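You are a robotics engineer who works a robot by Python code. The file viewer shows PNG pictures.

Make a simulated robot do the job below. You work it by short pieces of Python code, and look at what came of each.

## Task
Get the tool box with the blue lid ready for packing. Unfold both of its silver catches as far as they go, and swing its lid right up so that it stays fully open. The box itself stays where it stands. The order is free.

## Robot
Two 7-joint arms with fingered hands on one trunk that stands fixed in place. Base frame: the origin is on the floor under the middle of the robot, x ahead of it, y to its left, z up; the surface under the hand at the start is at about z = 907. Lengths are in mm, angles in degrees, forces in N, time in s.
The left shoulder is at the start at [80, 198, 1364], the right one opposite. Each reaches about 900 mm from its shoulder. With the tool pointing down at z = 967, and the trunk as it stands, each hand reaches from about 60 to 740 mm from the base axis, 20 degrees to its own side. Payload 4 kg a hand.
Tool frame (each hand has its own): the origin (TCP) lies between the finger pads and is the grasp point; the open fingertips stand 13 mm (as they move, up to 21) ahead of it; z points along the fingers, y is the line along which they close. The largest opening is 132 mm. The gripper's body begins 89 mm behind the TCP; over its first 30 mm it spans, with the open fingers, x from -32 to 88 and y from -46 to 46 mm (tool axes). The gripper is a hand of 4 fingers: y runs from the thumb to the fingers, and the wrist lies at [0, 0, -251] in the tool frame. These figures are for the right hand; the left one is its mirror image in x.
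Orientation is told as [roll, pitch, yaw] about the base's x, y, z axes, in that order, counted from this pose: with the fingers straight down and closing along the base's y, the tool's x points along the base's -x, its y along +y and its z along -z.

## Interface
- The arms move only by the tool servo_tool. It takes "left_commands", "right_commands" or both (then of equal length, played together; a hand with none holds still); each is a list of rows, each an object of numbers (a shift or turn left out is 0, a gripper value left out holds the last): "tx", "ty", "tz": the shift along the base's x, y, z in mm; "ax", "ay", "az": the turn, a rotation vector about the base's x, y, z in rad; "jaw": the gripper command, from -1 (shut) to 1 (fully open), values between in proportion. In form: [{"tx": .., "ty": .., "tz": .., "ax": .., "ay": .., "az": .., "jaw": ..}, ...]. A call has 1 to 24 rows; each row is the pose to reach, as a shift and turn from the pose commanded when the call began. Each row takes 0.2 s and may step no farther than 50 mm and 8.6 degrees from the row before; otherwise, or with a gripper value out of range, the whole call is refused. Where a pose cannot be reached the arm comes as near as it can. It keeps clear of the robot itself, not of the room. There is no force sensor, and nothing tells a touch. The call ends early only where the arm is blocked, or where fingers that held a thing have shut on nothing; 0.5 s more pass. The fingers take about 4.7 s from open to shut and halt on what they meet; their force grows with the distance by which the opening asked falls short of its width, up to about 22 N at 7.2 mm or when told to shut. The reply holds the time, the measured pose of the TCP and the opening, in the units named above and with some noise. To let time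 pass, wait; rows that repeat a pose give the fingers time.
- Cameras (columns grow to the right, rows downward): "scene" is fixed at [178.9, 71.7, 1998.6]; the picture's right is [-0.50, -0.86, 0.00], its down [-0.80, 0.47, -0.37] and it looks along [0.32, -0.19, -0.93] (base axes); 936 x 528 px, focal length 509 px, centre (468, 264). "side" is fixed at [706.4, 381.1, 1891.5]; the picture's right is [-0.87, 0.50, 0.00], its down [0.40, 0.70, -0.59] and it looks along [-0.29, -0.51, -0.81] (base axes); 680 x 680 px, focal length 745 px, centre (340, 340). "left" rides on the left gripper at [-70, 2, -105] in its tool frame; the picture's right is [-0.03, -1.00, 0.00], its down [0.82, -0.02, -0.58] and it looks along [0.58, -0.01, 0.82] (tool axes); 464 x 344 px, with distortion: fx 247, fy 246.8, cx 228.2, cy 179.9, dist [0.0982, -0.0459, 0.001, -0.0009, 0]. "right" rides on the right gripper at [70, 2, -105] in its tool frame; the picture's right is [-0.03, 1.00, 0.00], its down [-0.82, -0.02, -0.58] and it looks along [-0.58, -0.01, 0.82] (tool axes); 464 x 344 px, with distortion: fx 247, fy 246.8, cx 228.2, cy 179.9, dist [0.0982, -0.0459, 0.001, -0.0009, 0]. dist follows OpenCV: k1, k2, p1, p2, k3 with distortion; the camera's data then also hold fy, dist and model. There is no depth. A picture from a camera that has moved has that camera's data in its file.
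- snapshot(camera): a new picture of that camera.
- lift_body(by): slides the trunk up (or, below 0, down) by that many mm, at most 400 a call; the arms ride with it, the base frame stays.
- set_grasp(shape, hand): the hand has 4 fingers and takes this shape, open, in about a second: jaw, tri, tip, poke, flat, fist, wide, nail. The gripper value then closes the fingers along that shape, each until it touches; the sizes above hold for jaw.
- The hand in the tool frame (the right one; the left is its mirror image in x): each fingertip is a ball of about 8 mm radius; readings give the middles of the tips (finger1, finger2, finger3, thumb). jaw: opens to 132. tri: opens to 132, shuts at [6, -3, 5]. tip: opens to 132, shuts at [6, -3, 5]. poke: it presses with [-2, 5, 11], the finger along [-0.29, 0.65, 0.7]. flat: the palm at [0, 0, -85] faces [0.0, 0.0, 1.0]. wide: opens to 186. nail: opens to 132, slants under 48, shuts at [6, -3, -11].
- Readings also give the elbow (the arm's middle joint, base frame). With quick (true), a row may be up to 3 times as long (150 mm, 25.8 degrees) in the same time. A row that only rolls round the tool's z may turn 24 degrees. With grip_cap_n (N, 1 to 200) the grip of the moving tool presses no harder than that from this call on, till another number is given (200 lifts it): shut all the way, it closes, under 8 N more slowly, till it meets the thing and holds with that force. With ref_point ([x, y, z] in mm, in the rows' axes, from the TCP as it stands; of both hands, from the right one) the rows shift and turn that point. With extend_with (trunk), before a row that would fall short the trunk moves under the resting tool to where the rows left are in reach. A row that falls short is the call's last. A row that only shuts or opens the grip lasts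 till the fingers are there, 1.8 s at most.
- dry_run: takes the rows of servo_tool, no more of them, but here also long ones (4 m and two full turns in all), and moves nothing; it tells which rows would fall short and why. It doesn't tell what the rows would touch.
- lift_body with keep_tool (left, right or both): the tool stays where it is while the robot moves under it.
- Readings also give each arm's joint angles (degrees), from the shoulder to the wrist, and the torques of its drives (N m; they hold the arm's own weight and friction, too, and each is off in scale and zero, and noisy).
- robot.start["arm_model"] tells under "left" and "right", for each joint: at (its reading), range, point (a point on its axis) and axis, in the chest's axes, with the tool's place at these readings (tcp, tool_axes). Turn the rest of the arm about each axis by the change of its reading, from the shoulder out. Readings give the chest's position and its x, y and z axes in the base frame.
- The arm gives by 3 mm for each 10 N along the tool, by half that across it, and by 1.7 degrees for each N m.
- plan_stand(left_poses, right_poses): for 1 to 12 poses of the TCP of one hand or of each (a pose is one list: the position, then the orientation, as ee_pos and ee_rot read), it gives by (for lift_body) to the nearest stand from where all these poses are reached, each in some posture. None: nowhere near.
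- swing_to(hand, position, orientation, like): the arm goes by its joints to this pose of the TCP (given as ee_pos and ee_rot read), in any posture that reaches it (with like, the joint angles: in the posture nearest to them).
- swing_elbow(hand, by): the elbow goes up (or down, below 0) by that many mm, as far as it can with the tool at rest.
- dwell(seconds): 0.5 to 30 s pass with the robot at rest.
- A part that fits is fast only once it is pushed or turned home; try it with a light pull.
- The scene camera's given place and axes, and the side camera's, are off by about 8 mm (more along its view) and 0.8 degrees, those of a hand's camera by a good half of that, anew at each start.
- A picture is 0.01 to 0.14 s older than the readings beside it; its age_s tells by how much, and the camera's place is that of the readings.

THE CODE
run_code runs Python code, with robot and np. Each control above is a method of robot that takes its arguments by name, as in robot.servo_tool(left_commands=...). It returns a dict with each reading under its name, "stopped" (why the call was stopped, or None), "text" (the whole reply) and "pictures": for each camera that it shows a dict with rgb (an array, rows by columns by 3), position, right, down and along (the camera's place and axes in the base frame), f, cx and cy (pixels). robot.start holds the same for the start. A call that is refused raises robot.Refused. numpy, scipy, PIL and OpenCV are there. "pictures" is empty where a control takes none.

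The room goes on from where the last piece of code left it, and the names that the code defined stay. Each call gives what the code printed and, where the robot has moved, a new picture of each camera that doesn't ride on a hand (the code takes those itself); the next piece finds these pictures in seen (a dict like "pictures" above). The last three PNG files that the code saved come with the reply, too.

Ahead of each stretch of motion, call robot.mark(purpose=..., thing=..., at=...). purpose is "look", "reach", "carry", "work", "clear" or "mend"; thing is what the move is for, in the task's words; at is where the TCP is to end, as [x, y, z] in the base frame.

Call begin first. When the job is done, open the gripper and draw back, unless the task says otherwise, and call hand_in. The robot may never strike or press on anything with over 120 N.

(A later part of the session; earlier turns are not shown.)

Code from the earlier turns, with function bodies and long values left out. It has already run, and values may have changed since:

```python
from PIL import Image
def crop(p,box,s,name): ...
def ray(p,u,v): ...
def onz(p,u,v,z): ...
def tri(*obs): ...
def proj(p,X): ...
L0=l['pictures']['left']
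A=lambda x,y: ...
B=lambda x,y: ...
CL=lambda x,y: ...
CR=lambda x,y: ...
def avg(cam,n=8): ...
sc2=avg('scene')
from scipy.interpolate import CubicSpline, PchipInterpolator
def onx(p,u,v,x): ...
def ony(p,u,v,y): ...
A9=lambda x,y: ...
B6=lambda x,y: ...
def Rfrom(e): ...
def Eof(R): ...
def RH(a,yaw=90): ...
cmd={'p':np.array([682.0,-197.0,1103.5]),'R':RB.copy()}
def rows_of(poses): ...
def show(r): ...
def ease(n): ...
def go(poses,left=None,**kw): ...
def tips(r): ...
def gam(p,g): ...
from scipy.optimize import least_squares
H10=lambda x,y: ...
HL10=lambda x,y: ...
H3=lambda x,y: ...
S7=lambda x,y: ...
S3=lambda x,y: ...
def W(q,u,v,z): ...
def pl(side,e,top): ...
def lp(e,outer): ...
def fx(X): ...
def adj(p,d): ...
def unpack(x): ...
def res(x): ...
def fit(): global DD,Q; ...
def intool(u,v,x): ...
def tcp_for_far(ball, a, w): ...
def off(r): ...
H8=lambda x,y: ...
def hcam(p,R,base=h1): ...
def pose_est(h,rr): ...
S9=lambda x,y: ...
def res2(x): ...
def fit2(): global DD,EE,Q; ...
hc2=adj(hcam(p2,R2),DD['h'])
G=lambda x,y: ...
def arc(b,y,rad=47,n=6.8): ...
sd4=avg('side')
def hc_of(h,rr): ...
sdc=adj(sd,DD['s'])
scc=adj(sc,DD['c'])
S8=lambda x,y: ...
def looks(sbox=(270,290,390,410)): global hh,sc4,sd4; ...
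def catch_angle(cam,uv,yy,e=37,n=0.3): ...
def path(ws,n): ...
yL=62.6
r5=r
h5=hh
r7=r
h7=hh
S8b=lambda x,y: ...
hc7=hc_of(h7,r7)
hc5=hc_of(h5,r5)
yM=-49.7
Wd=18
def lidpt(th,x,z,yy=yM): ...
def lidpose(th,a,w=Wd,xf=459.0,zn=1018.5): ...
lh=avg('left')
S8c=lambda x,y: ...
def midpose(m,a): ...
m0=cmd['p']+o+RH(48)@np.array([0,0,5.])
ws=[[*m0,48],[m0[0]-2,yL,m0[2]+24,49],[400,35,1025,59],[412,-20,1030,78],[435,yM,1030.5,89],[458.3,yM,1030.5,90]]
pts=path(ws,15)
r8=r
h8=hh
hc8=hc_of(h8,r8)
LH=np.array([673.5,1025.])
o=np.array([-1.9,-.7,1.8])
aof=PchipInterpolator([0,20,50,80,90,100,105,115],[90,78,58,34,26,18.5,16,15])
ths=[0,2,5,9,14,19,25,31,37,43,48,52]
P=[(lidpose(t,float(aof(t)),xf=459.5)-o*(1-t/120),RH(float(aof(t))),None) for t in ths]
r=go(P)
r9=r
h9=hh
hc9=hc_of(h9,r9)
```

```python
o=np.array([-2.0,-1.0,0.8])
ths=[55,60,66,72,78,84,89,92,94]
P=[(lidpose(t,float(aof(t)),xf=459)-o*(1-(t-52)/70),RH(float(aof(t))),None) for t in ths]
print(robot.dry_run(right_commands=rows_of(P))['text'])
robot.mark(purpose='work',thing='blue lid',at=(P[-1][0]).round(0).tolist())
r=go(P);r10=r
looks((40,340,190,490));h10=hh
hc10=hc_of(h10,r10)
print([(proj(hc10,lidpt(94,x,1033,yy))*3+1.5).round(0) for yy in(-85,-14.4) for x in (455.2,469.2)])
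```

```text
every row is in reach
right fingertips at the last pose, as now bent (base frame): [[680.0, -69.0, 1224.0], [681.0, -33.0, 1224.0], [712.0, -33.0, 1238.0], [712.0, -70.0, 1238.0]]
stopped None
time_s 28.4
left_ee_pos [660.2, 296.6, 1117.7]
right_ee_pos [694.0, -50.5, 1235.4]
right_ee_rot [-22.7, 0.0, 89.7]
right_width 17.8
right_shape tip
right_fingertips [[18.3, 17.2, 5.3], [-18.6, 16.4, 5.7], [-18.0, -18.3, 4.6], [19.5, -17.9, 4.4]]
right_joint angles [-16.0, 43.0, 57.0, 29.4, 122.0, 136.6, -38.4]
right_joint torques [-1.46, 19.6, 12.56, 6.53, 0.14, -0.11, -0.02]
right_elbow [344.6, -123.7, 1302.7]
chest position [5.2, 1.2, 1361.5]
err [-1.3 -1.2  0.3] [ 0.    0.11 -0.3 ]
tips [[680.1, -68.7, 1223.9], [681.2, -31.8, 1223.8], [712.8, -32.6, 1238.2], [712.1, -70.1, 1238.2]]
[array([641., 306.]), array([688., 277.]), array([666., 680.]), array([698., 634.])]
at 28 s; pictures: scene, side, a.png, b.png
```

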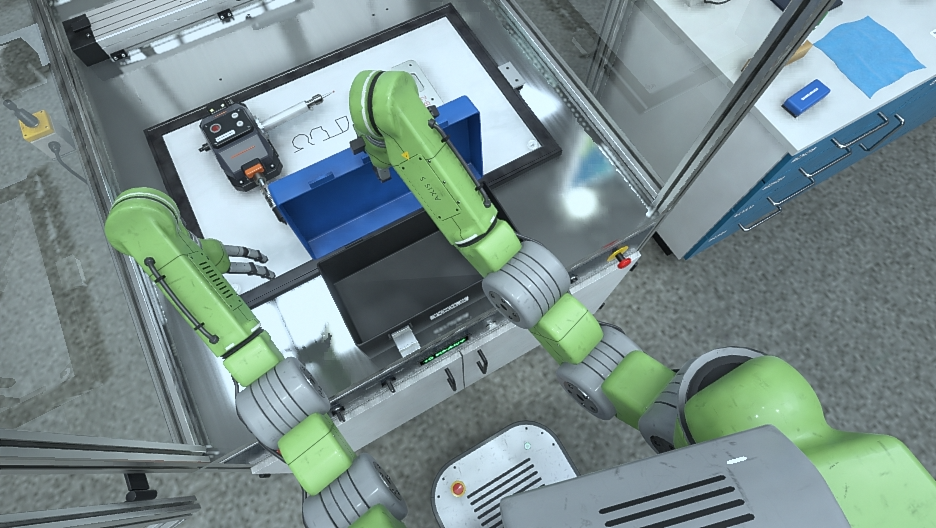

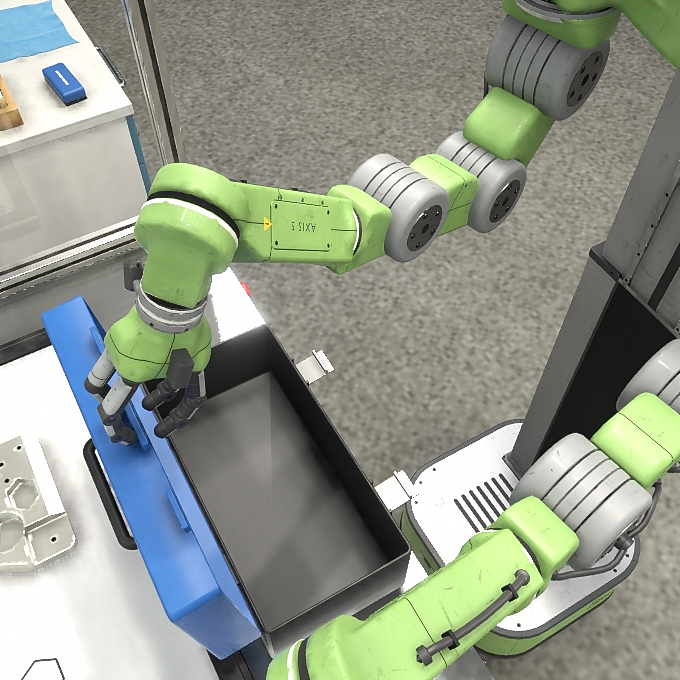

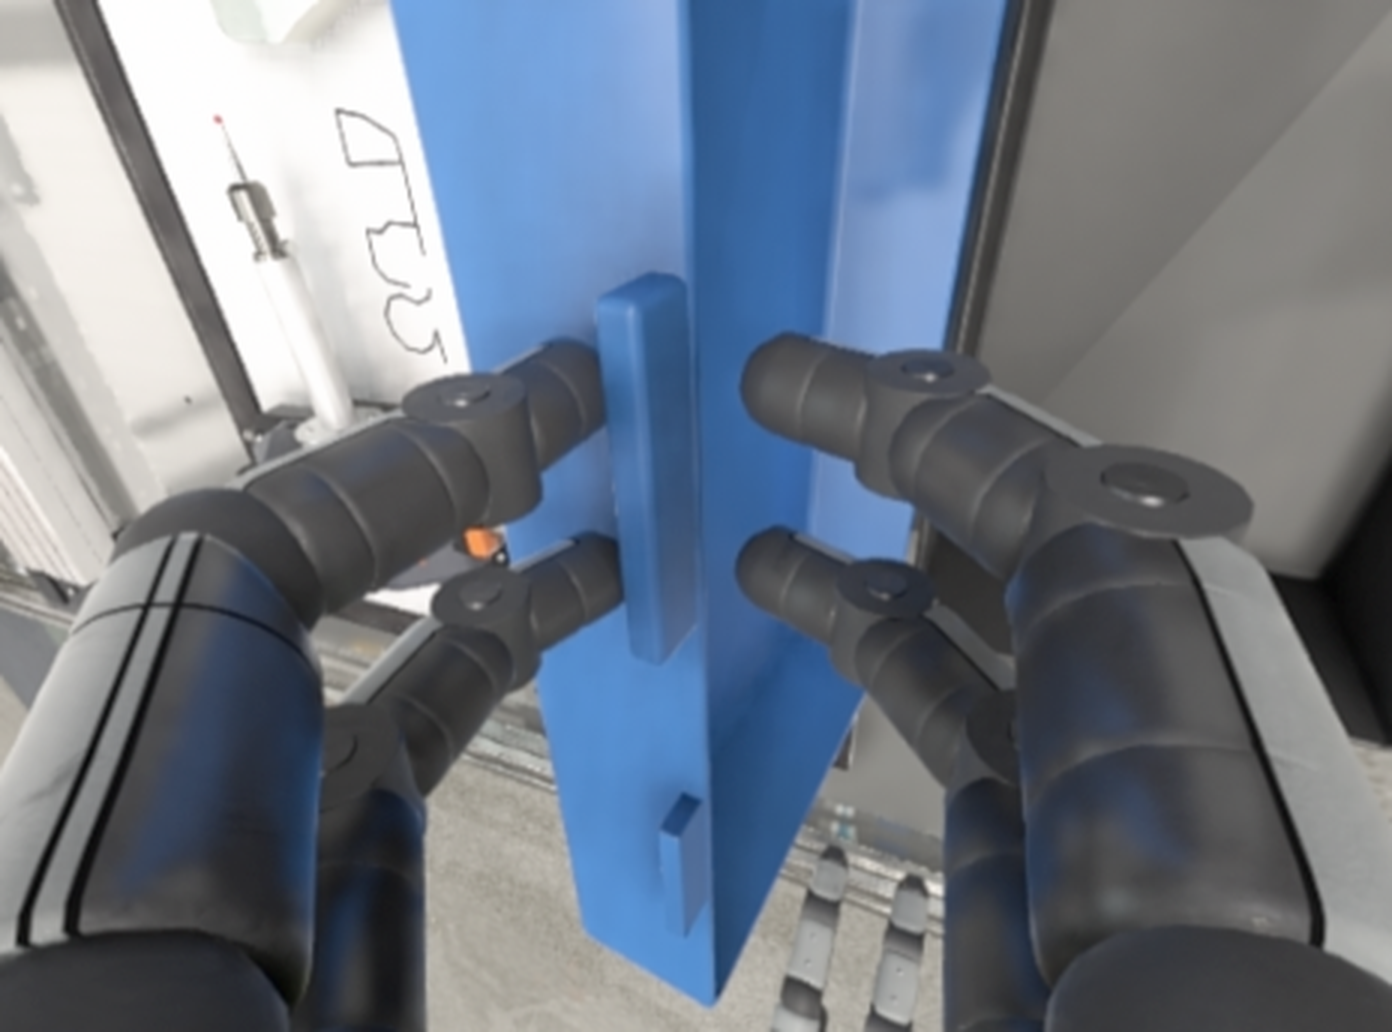

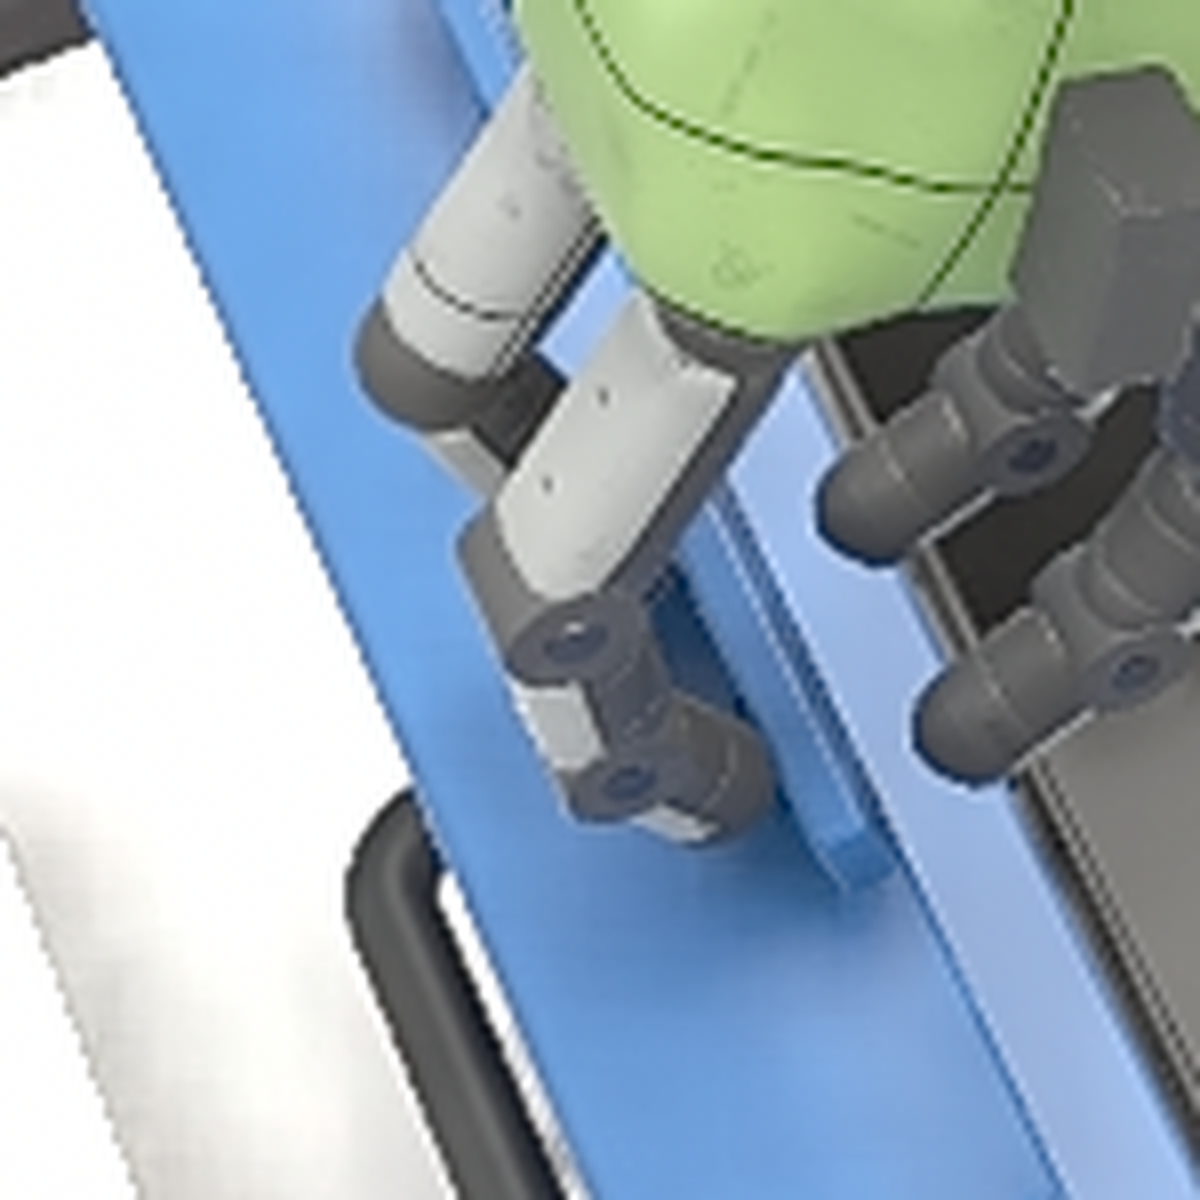

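```python
def lid_fit(cam,ob):
    f=least_squares(lambda v:np.concatenate([proj(cam,lidpt(v[0],x+v[1],1033.5,yy+v[2]))-H3(*uv) for x,yy,uv in ob]+[[v[2]*.5]]),[95,0,0])
    return f.x.round(1),f.fun.round(1)
print(lid_fit(hc8,[(455.2,-85,(654,292)),(469.2,-85,(657,263)),(455.2,-14.4,(672,649))]))
print(lid_fit(hc9,[(455.2,-85,(662,306)),(469.2,-85,(693,274)),(455.2,-14.4,(680,672))]))
print(lid_fit(hc10,[(455.2,-85,(597,299)),(469.2,-85,(645,271)),(455.2,-14.4,(631,660))]))
P=[]
n=9
for i in range(1,n+1):
    s=i/n;t=96+11*s;a=22.8-3.8*s;w=18+38*s
    far=lidpt(t,458.7-1.0*s,1041.3)
    P.append((tcp_for_far(far,a,w)-np.array([-.8,-.4,.3]),RH(a),w))
print(cmd['p'],[p[0].round(1) for p in P])
print(robot.dry_run(right_commands=rows_of(P))['text'])
robot.mark(purpose='work',thing='blue lid',at=(P[-1][0]).round(0).tolist())
r=go(P);r11=r
looks((20,350,170,500));h11=hh
hc11=hc_of(h11,r11)
```

```text
(array([184.2, 438.4,  -3.6]), array([  2. , -10.1,  -2.9,  10.4,   2. ,  -1.8,  -1.8]))
(array([51.8,  1.4,  0.6]), array([ 0.1, -0.4,  0.1,  0.3, -0.4,  0.1,  0.3]))
(array([96.2,  2. ,  0.7]), array([-0.7, -0.3,  0.5,  0.3,  0.4,  0. ,  0.4]))
[ 695.26955332  -49.3        1235.11543341] [array([ 698.1,  -49.3, 1233.3]), array([ 700.6,  -49.3, 1231.8]), array([ 703.1,  -49.3, 1230.2]), array([ 705.6,  -49.3, 1228.6]), array([ 708.1,  -49.3, 1226.9]), array([ 710.5,  -49.3, 1225.1]), array([ 712.9,  -49.3, 1223.2]), array([ 715.2,  -49.3, 1221.3]), array([ 717.5,  -49.3, 1219.4])]
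every row is in reach
right fingertips at the last pose, as now bent (base frame): [[702.0, -69.0, 1210.0], [702.0, -33.0, 1209.0], [735.0, -33.0, 1221.0], [735.0, -70.0, 1221.0]]
stopped None
time_s 31.4
left_ee_pos [660.3, 296.9, 1117.8]
right_ee_pos [716.3, -49.3, 1219.3]
right_ee_rot [-19.1, -0.2, 89.8]
right_width 55.5
right_shape tip
right_fingertips [[18.3, 35.6, 4.9], [-17.1, 36.3, 4.5], [-17.7, -36.2, 5.0], [17.9, -35.7, 5.3]]
right_joint angles [-14.8, 52.4, 46.0, 25.5, 126.2, 132.9, -35.9]
right_joint torques [-0.48, 20.67, 12.46, 6.31, -0.16, -0.19, -0.07]
right_elbow [365.0, -123.4, 1322.1]
chest position [5.0, 1.5, 1361.5]
err [-1.2  0.  -0.1] [ 0.2 -0.1 -0.2]
tips [[684.2, -67.4, 1203.0], [683.5, -32.0, 1203.2], [752.2, -31.8, 1226.5], [751.7, -67.3, 1225.9]]
at 31 s; pictures: scene, side, a.png, b.png
```

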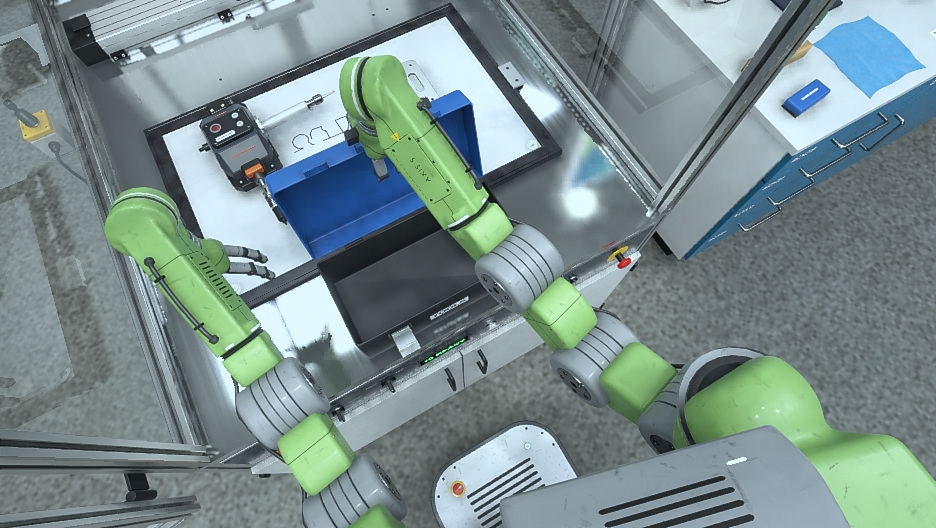

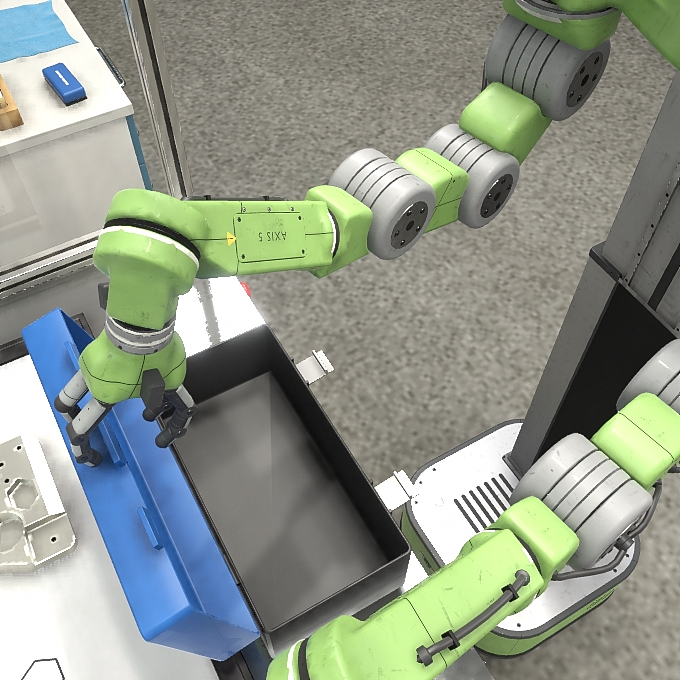

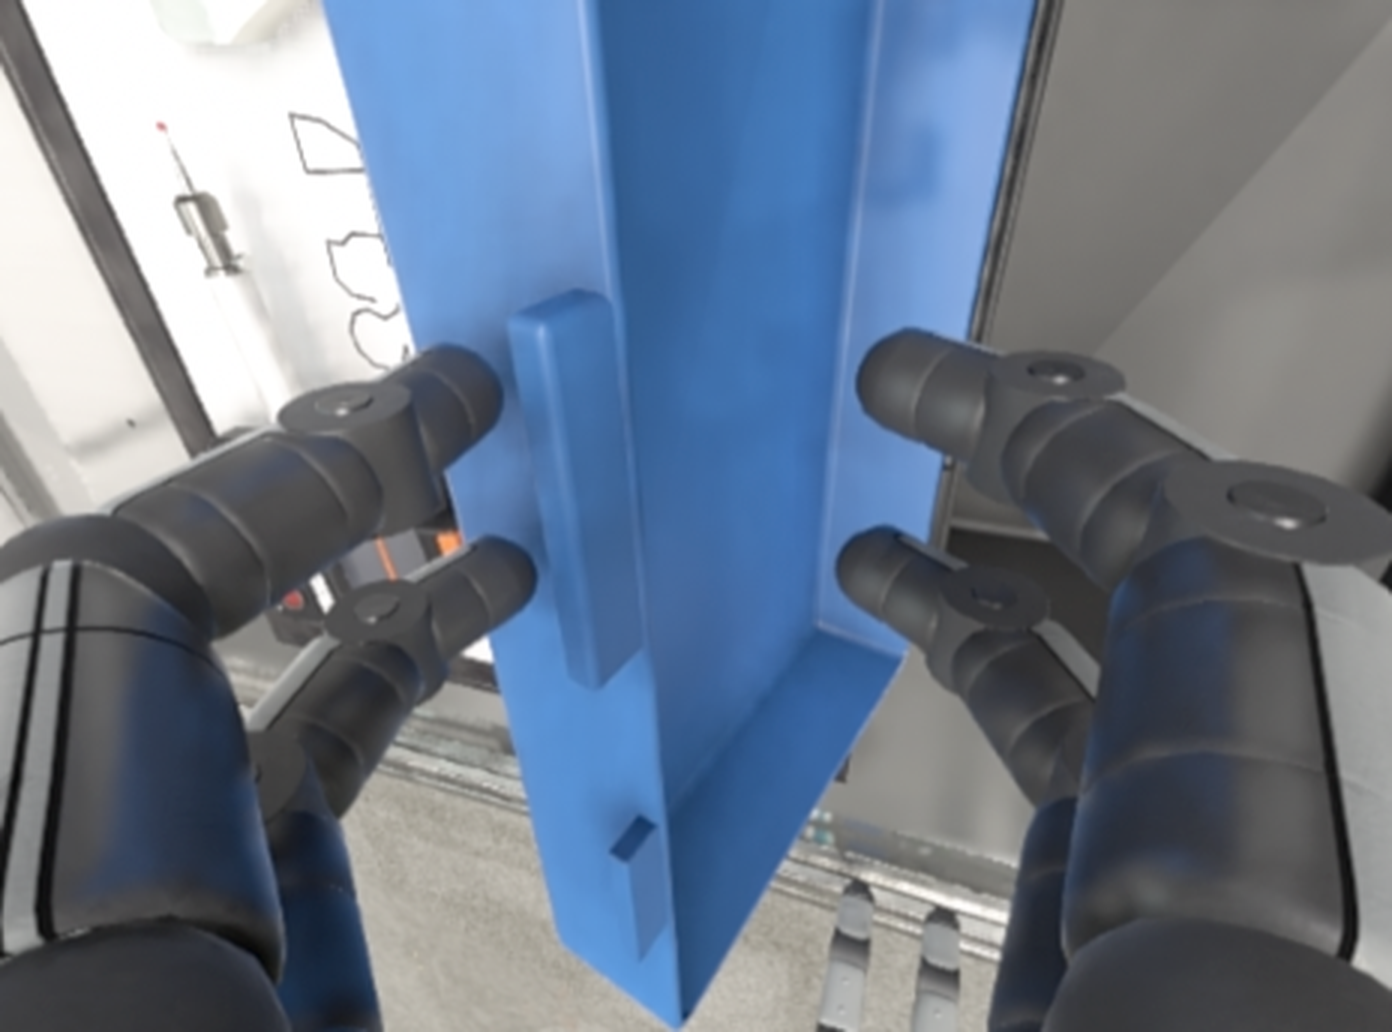

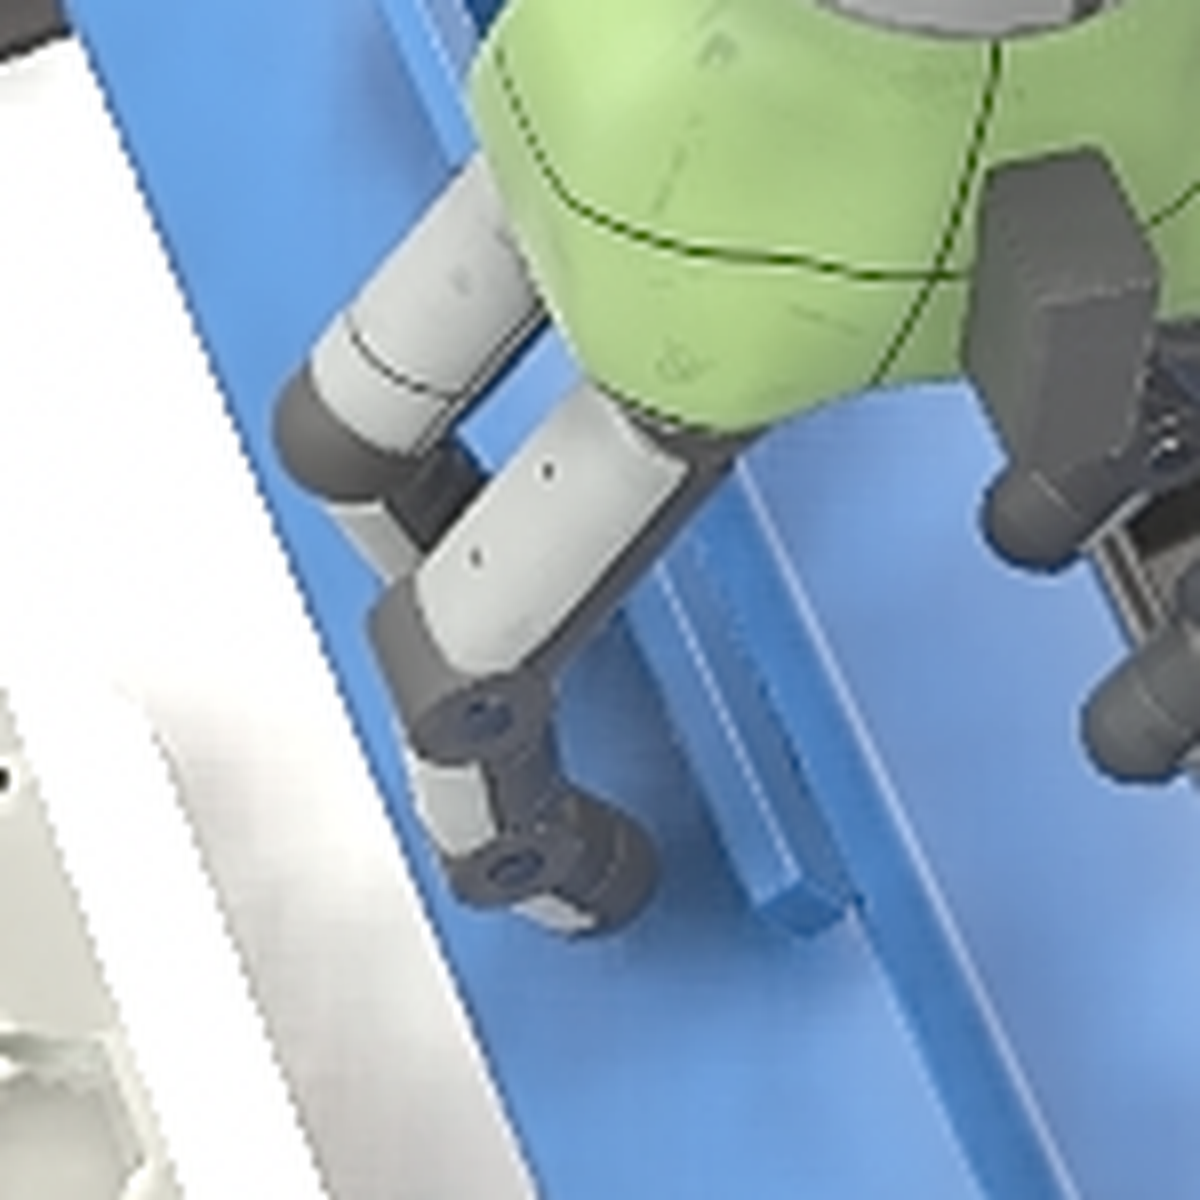

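```python
print(lid_fit(hc11,[(455.2,-85,(507,319)),(469.2,-85,(572,288)),(455.2,-14.4,(570,686))]))
sdA=avg('side')
p0=cmd['p']
pts=path([[*p0,19],[p0[0]+1,p0[1],p0[2]+26,20.5],[680,-70,1275,27],[570,-150,1275,36]],14)
P=[(q[:3],RH(q[3]),132) for q in pts]
d=robot.dry_run(right_commands=rows_of(P))['text'];print(d)
if d.startswith('every row'):
    robot.mark(purpose='clear',thing='blue lid',at=[570,-150,1275])
    r=go(P);r12=r
    sdB=avg('side');scB=avg('scene');hB=avg('right')
    crop(sdB,(0,280,450,680),3,'a.png');crop(scB,(240,70,570,400),4,'b.png')
    Image.fromarray(np.hstack([np.clip(np.abs(sdA['rgb'].astype(int)-sdB['rgb'])*3,0,255).astype(np.uint8)[152:],np.clip(np.abs(sc2['rgb'].astype(int)-scB['rgb'])*3,0,255).astype(np.uint8)])).save('c.png')
```

```text
(array([104.4,   1.7,   1.7]), array([-0.6, -0.6,  0.6,  0.4,  0.1,  0.1,  0.8]))
every row is in reach
right fingertips at the last pose, as now bent (base frame): [[543.0, -169.0, 1250.0], [543.0, -133.0, 1250.0], [601.0, -133.0, 1293.0], [601.0, -169.0, 1293.0]]
stopped None
time_s 34.8
left_ee_pos [660.0, 296.4, 1117.8]
right_ee_pos [570.3, -151.3, 1273.9]
right_ee_rot [-35.7, -0.2, 89.6]
right_width 132.0
right_shape tip
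right_fingertips [[17.9, 74.3, 6.1], [-18.1, 73.8, 6.1], [-18.3, -74.0, 5.4], [18.8, -74.2, 6.1]]
right_joint angles [-7.8, -4.6, 96.8, 56.8, 113.9, 149.1, -56.4]
right_joint torques [-1.22, 11.68, 11.08, 4.64, -0.19, -0.22, -0.1]
right_elbow [230.2, -174.6, 1235.6]
chest position [4.3, 1.9, 1361.5]
err [ 0.3 -1.3 -1.1] [ 0.2  0.3 -0.4]
tips [[513.4, -168.6, 1225.5], [514.1, -132.6, 1225.9], [633.7, -133.6, 1312.8], [634.0, -170.7, 1312.2]]
at 35 s; pictures: scene, side, a.png, b.png, c.png
```

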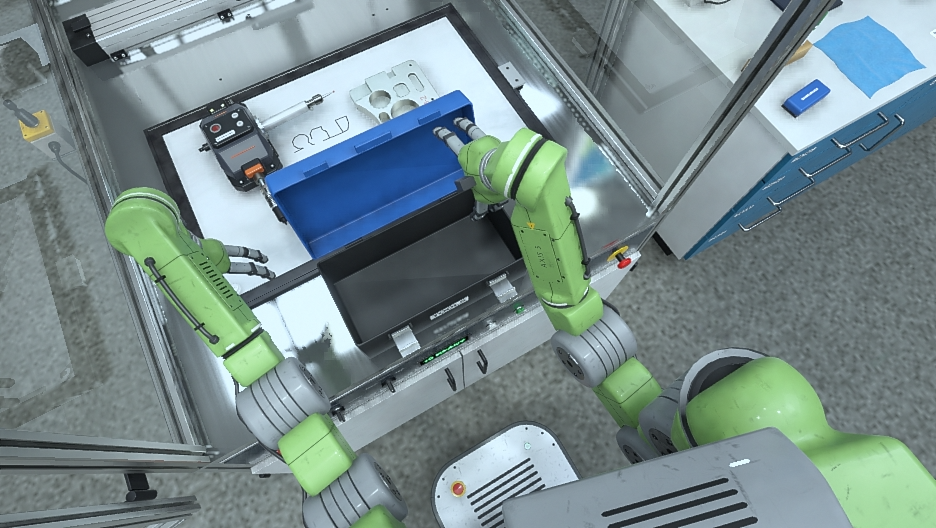

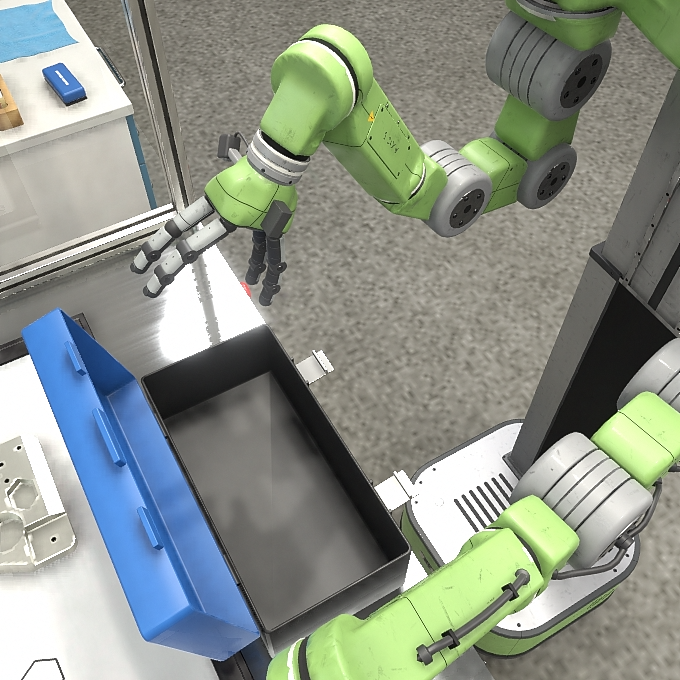

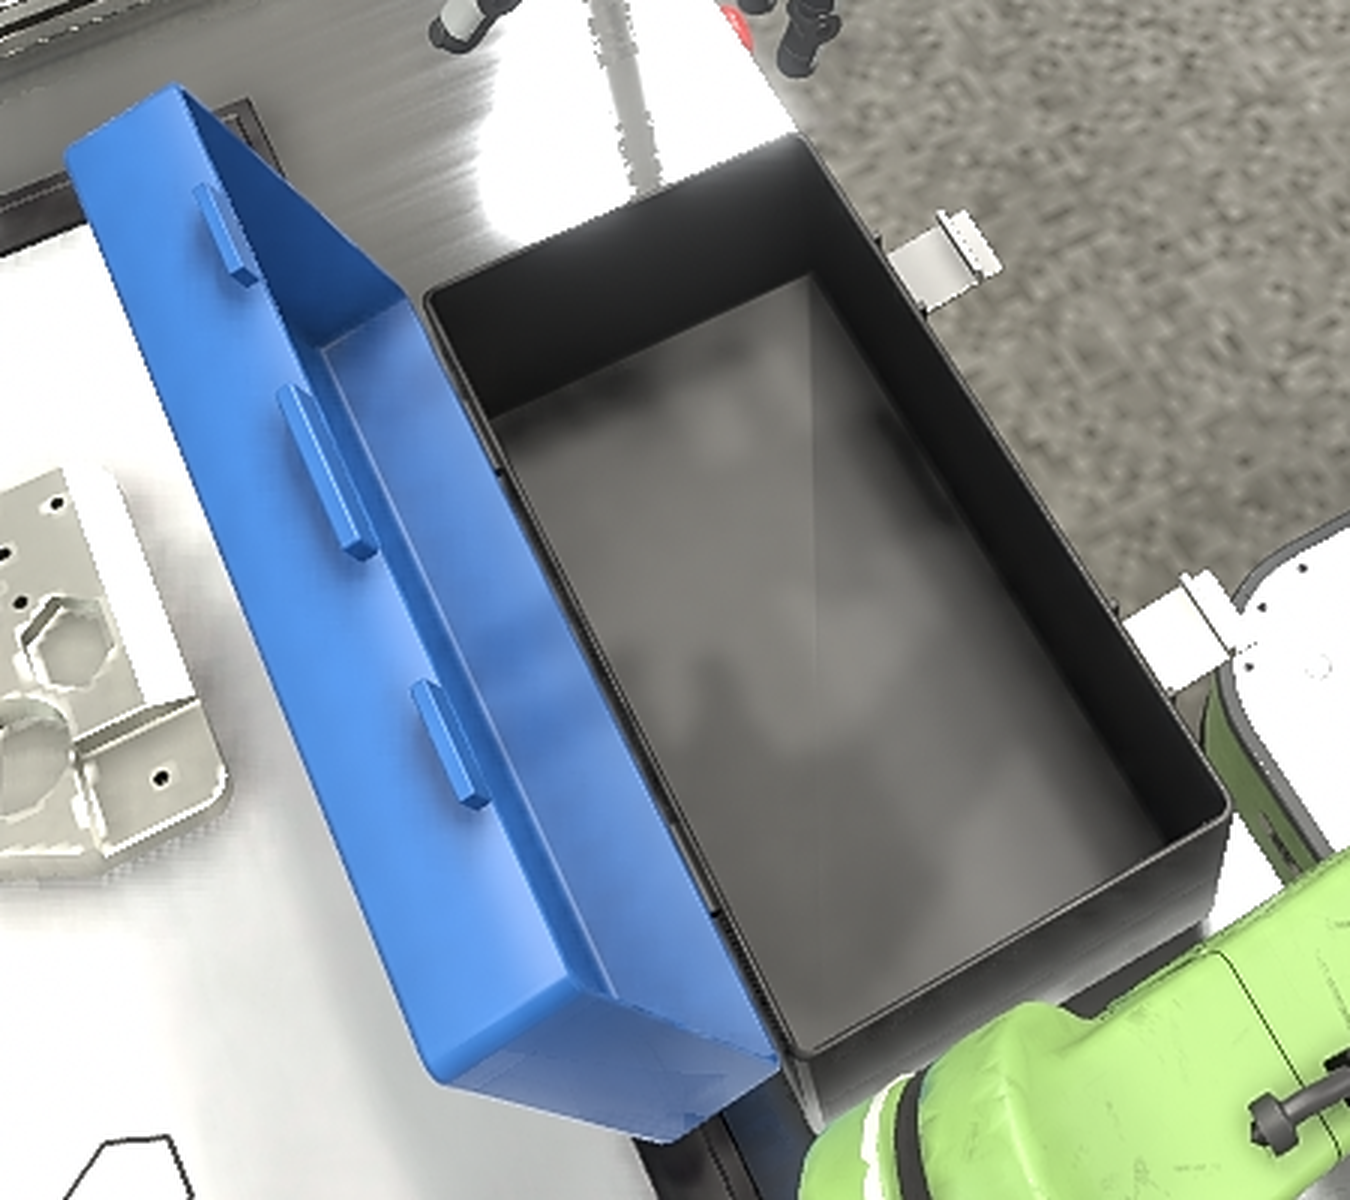

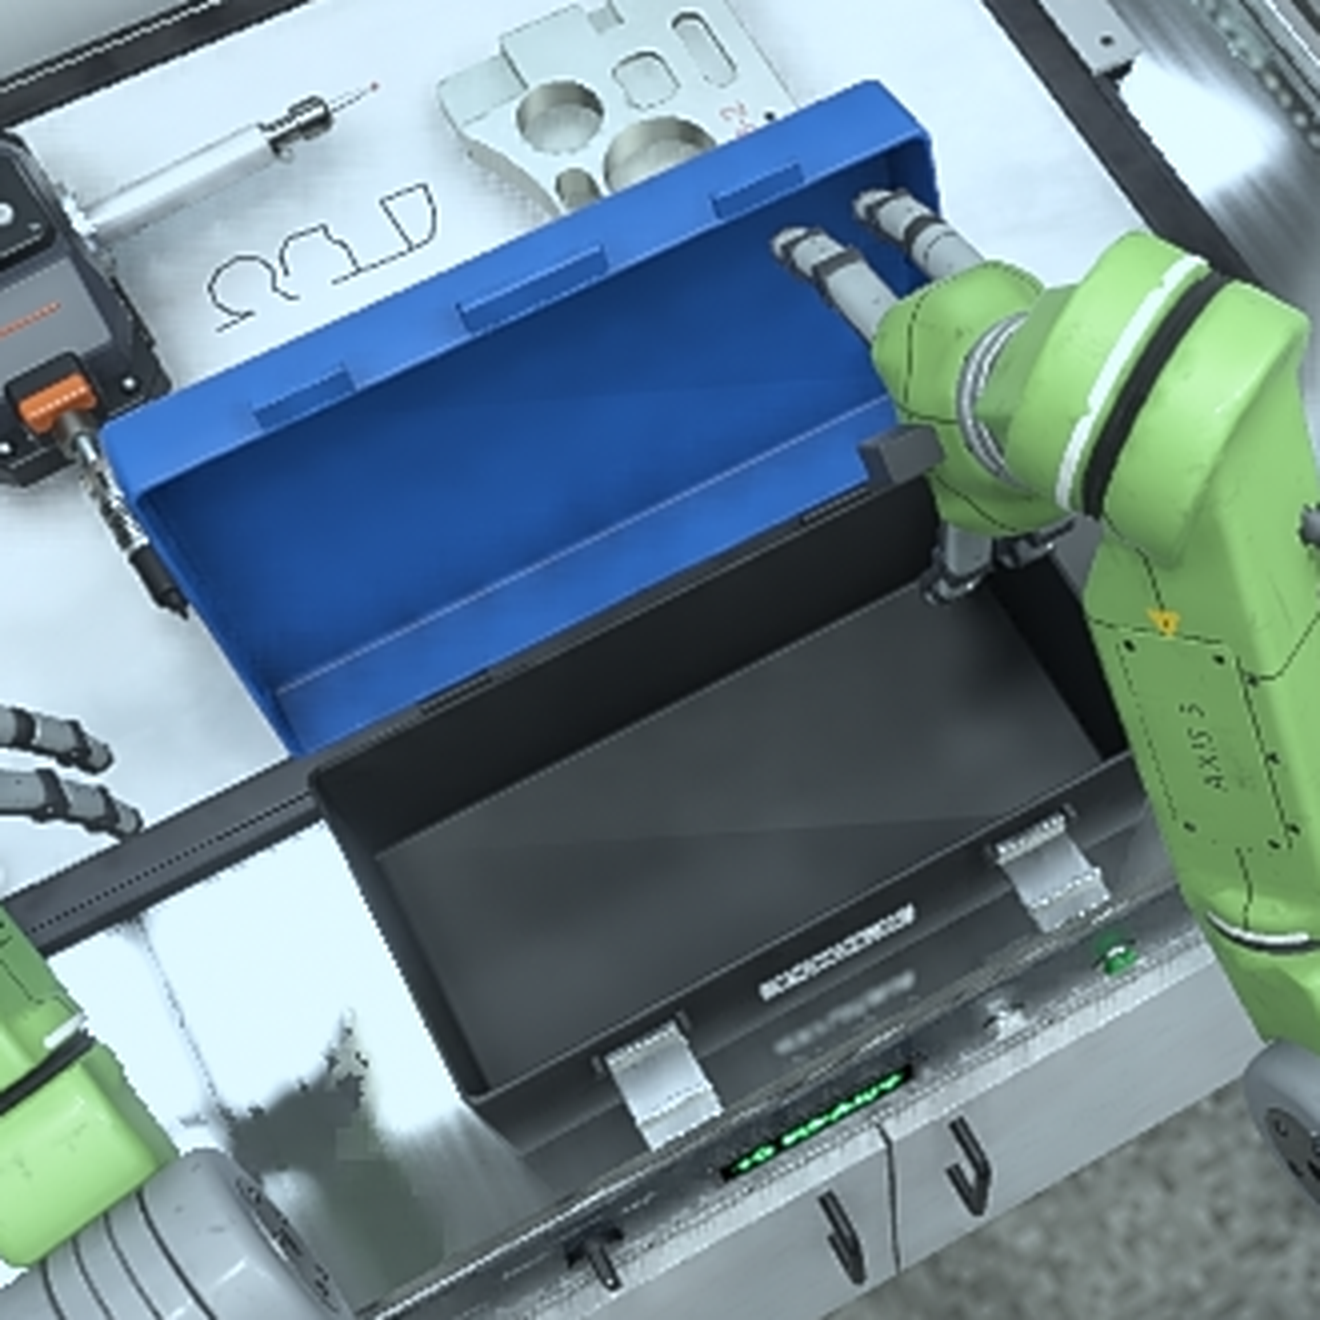

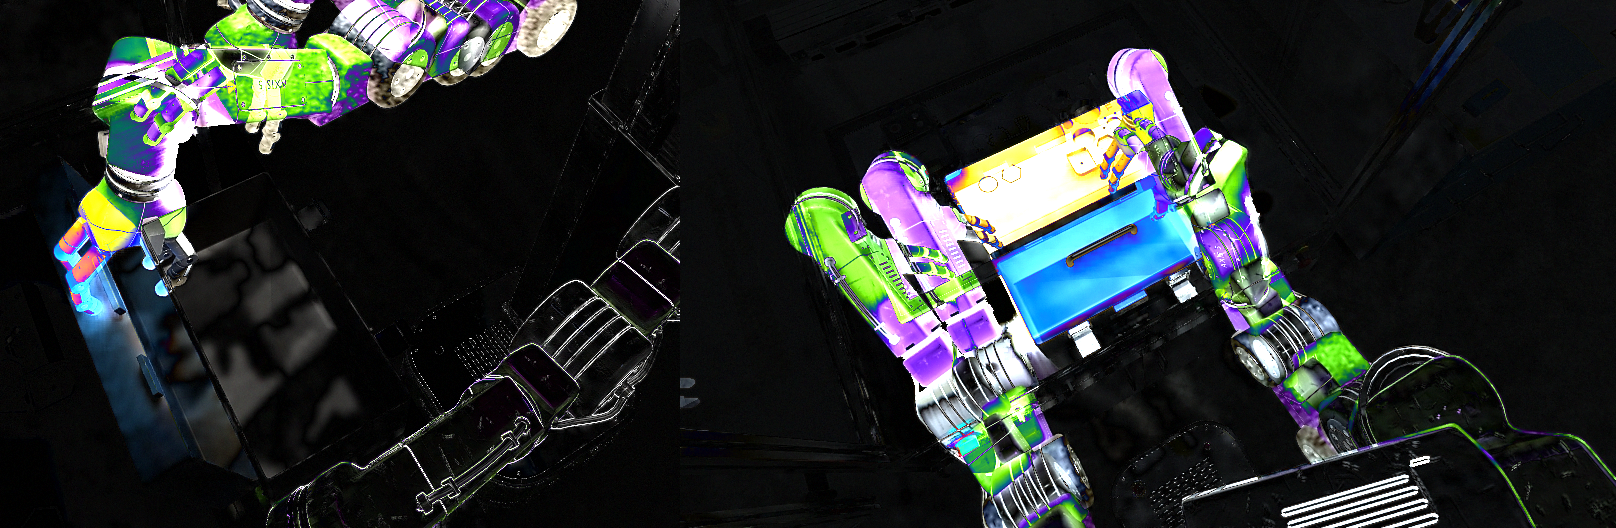

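Request:
hand_in()

```text
Handed in.
```

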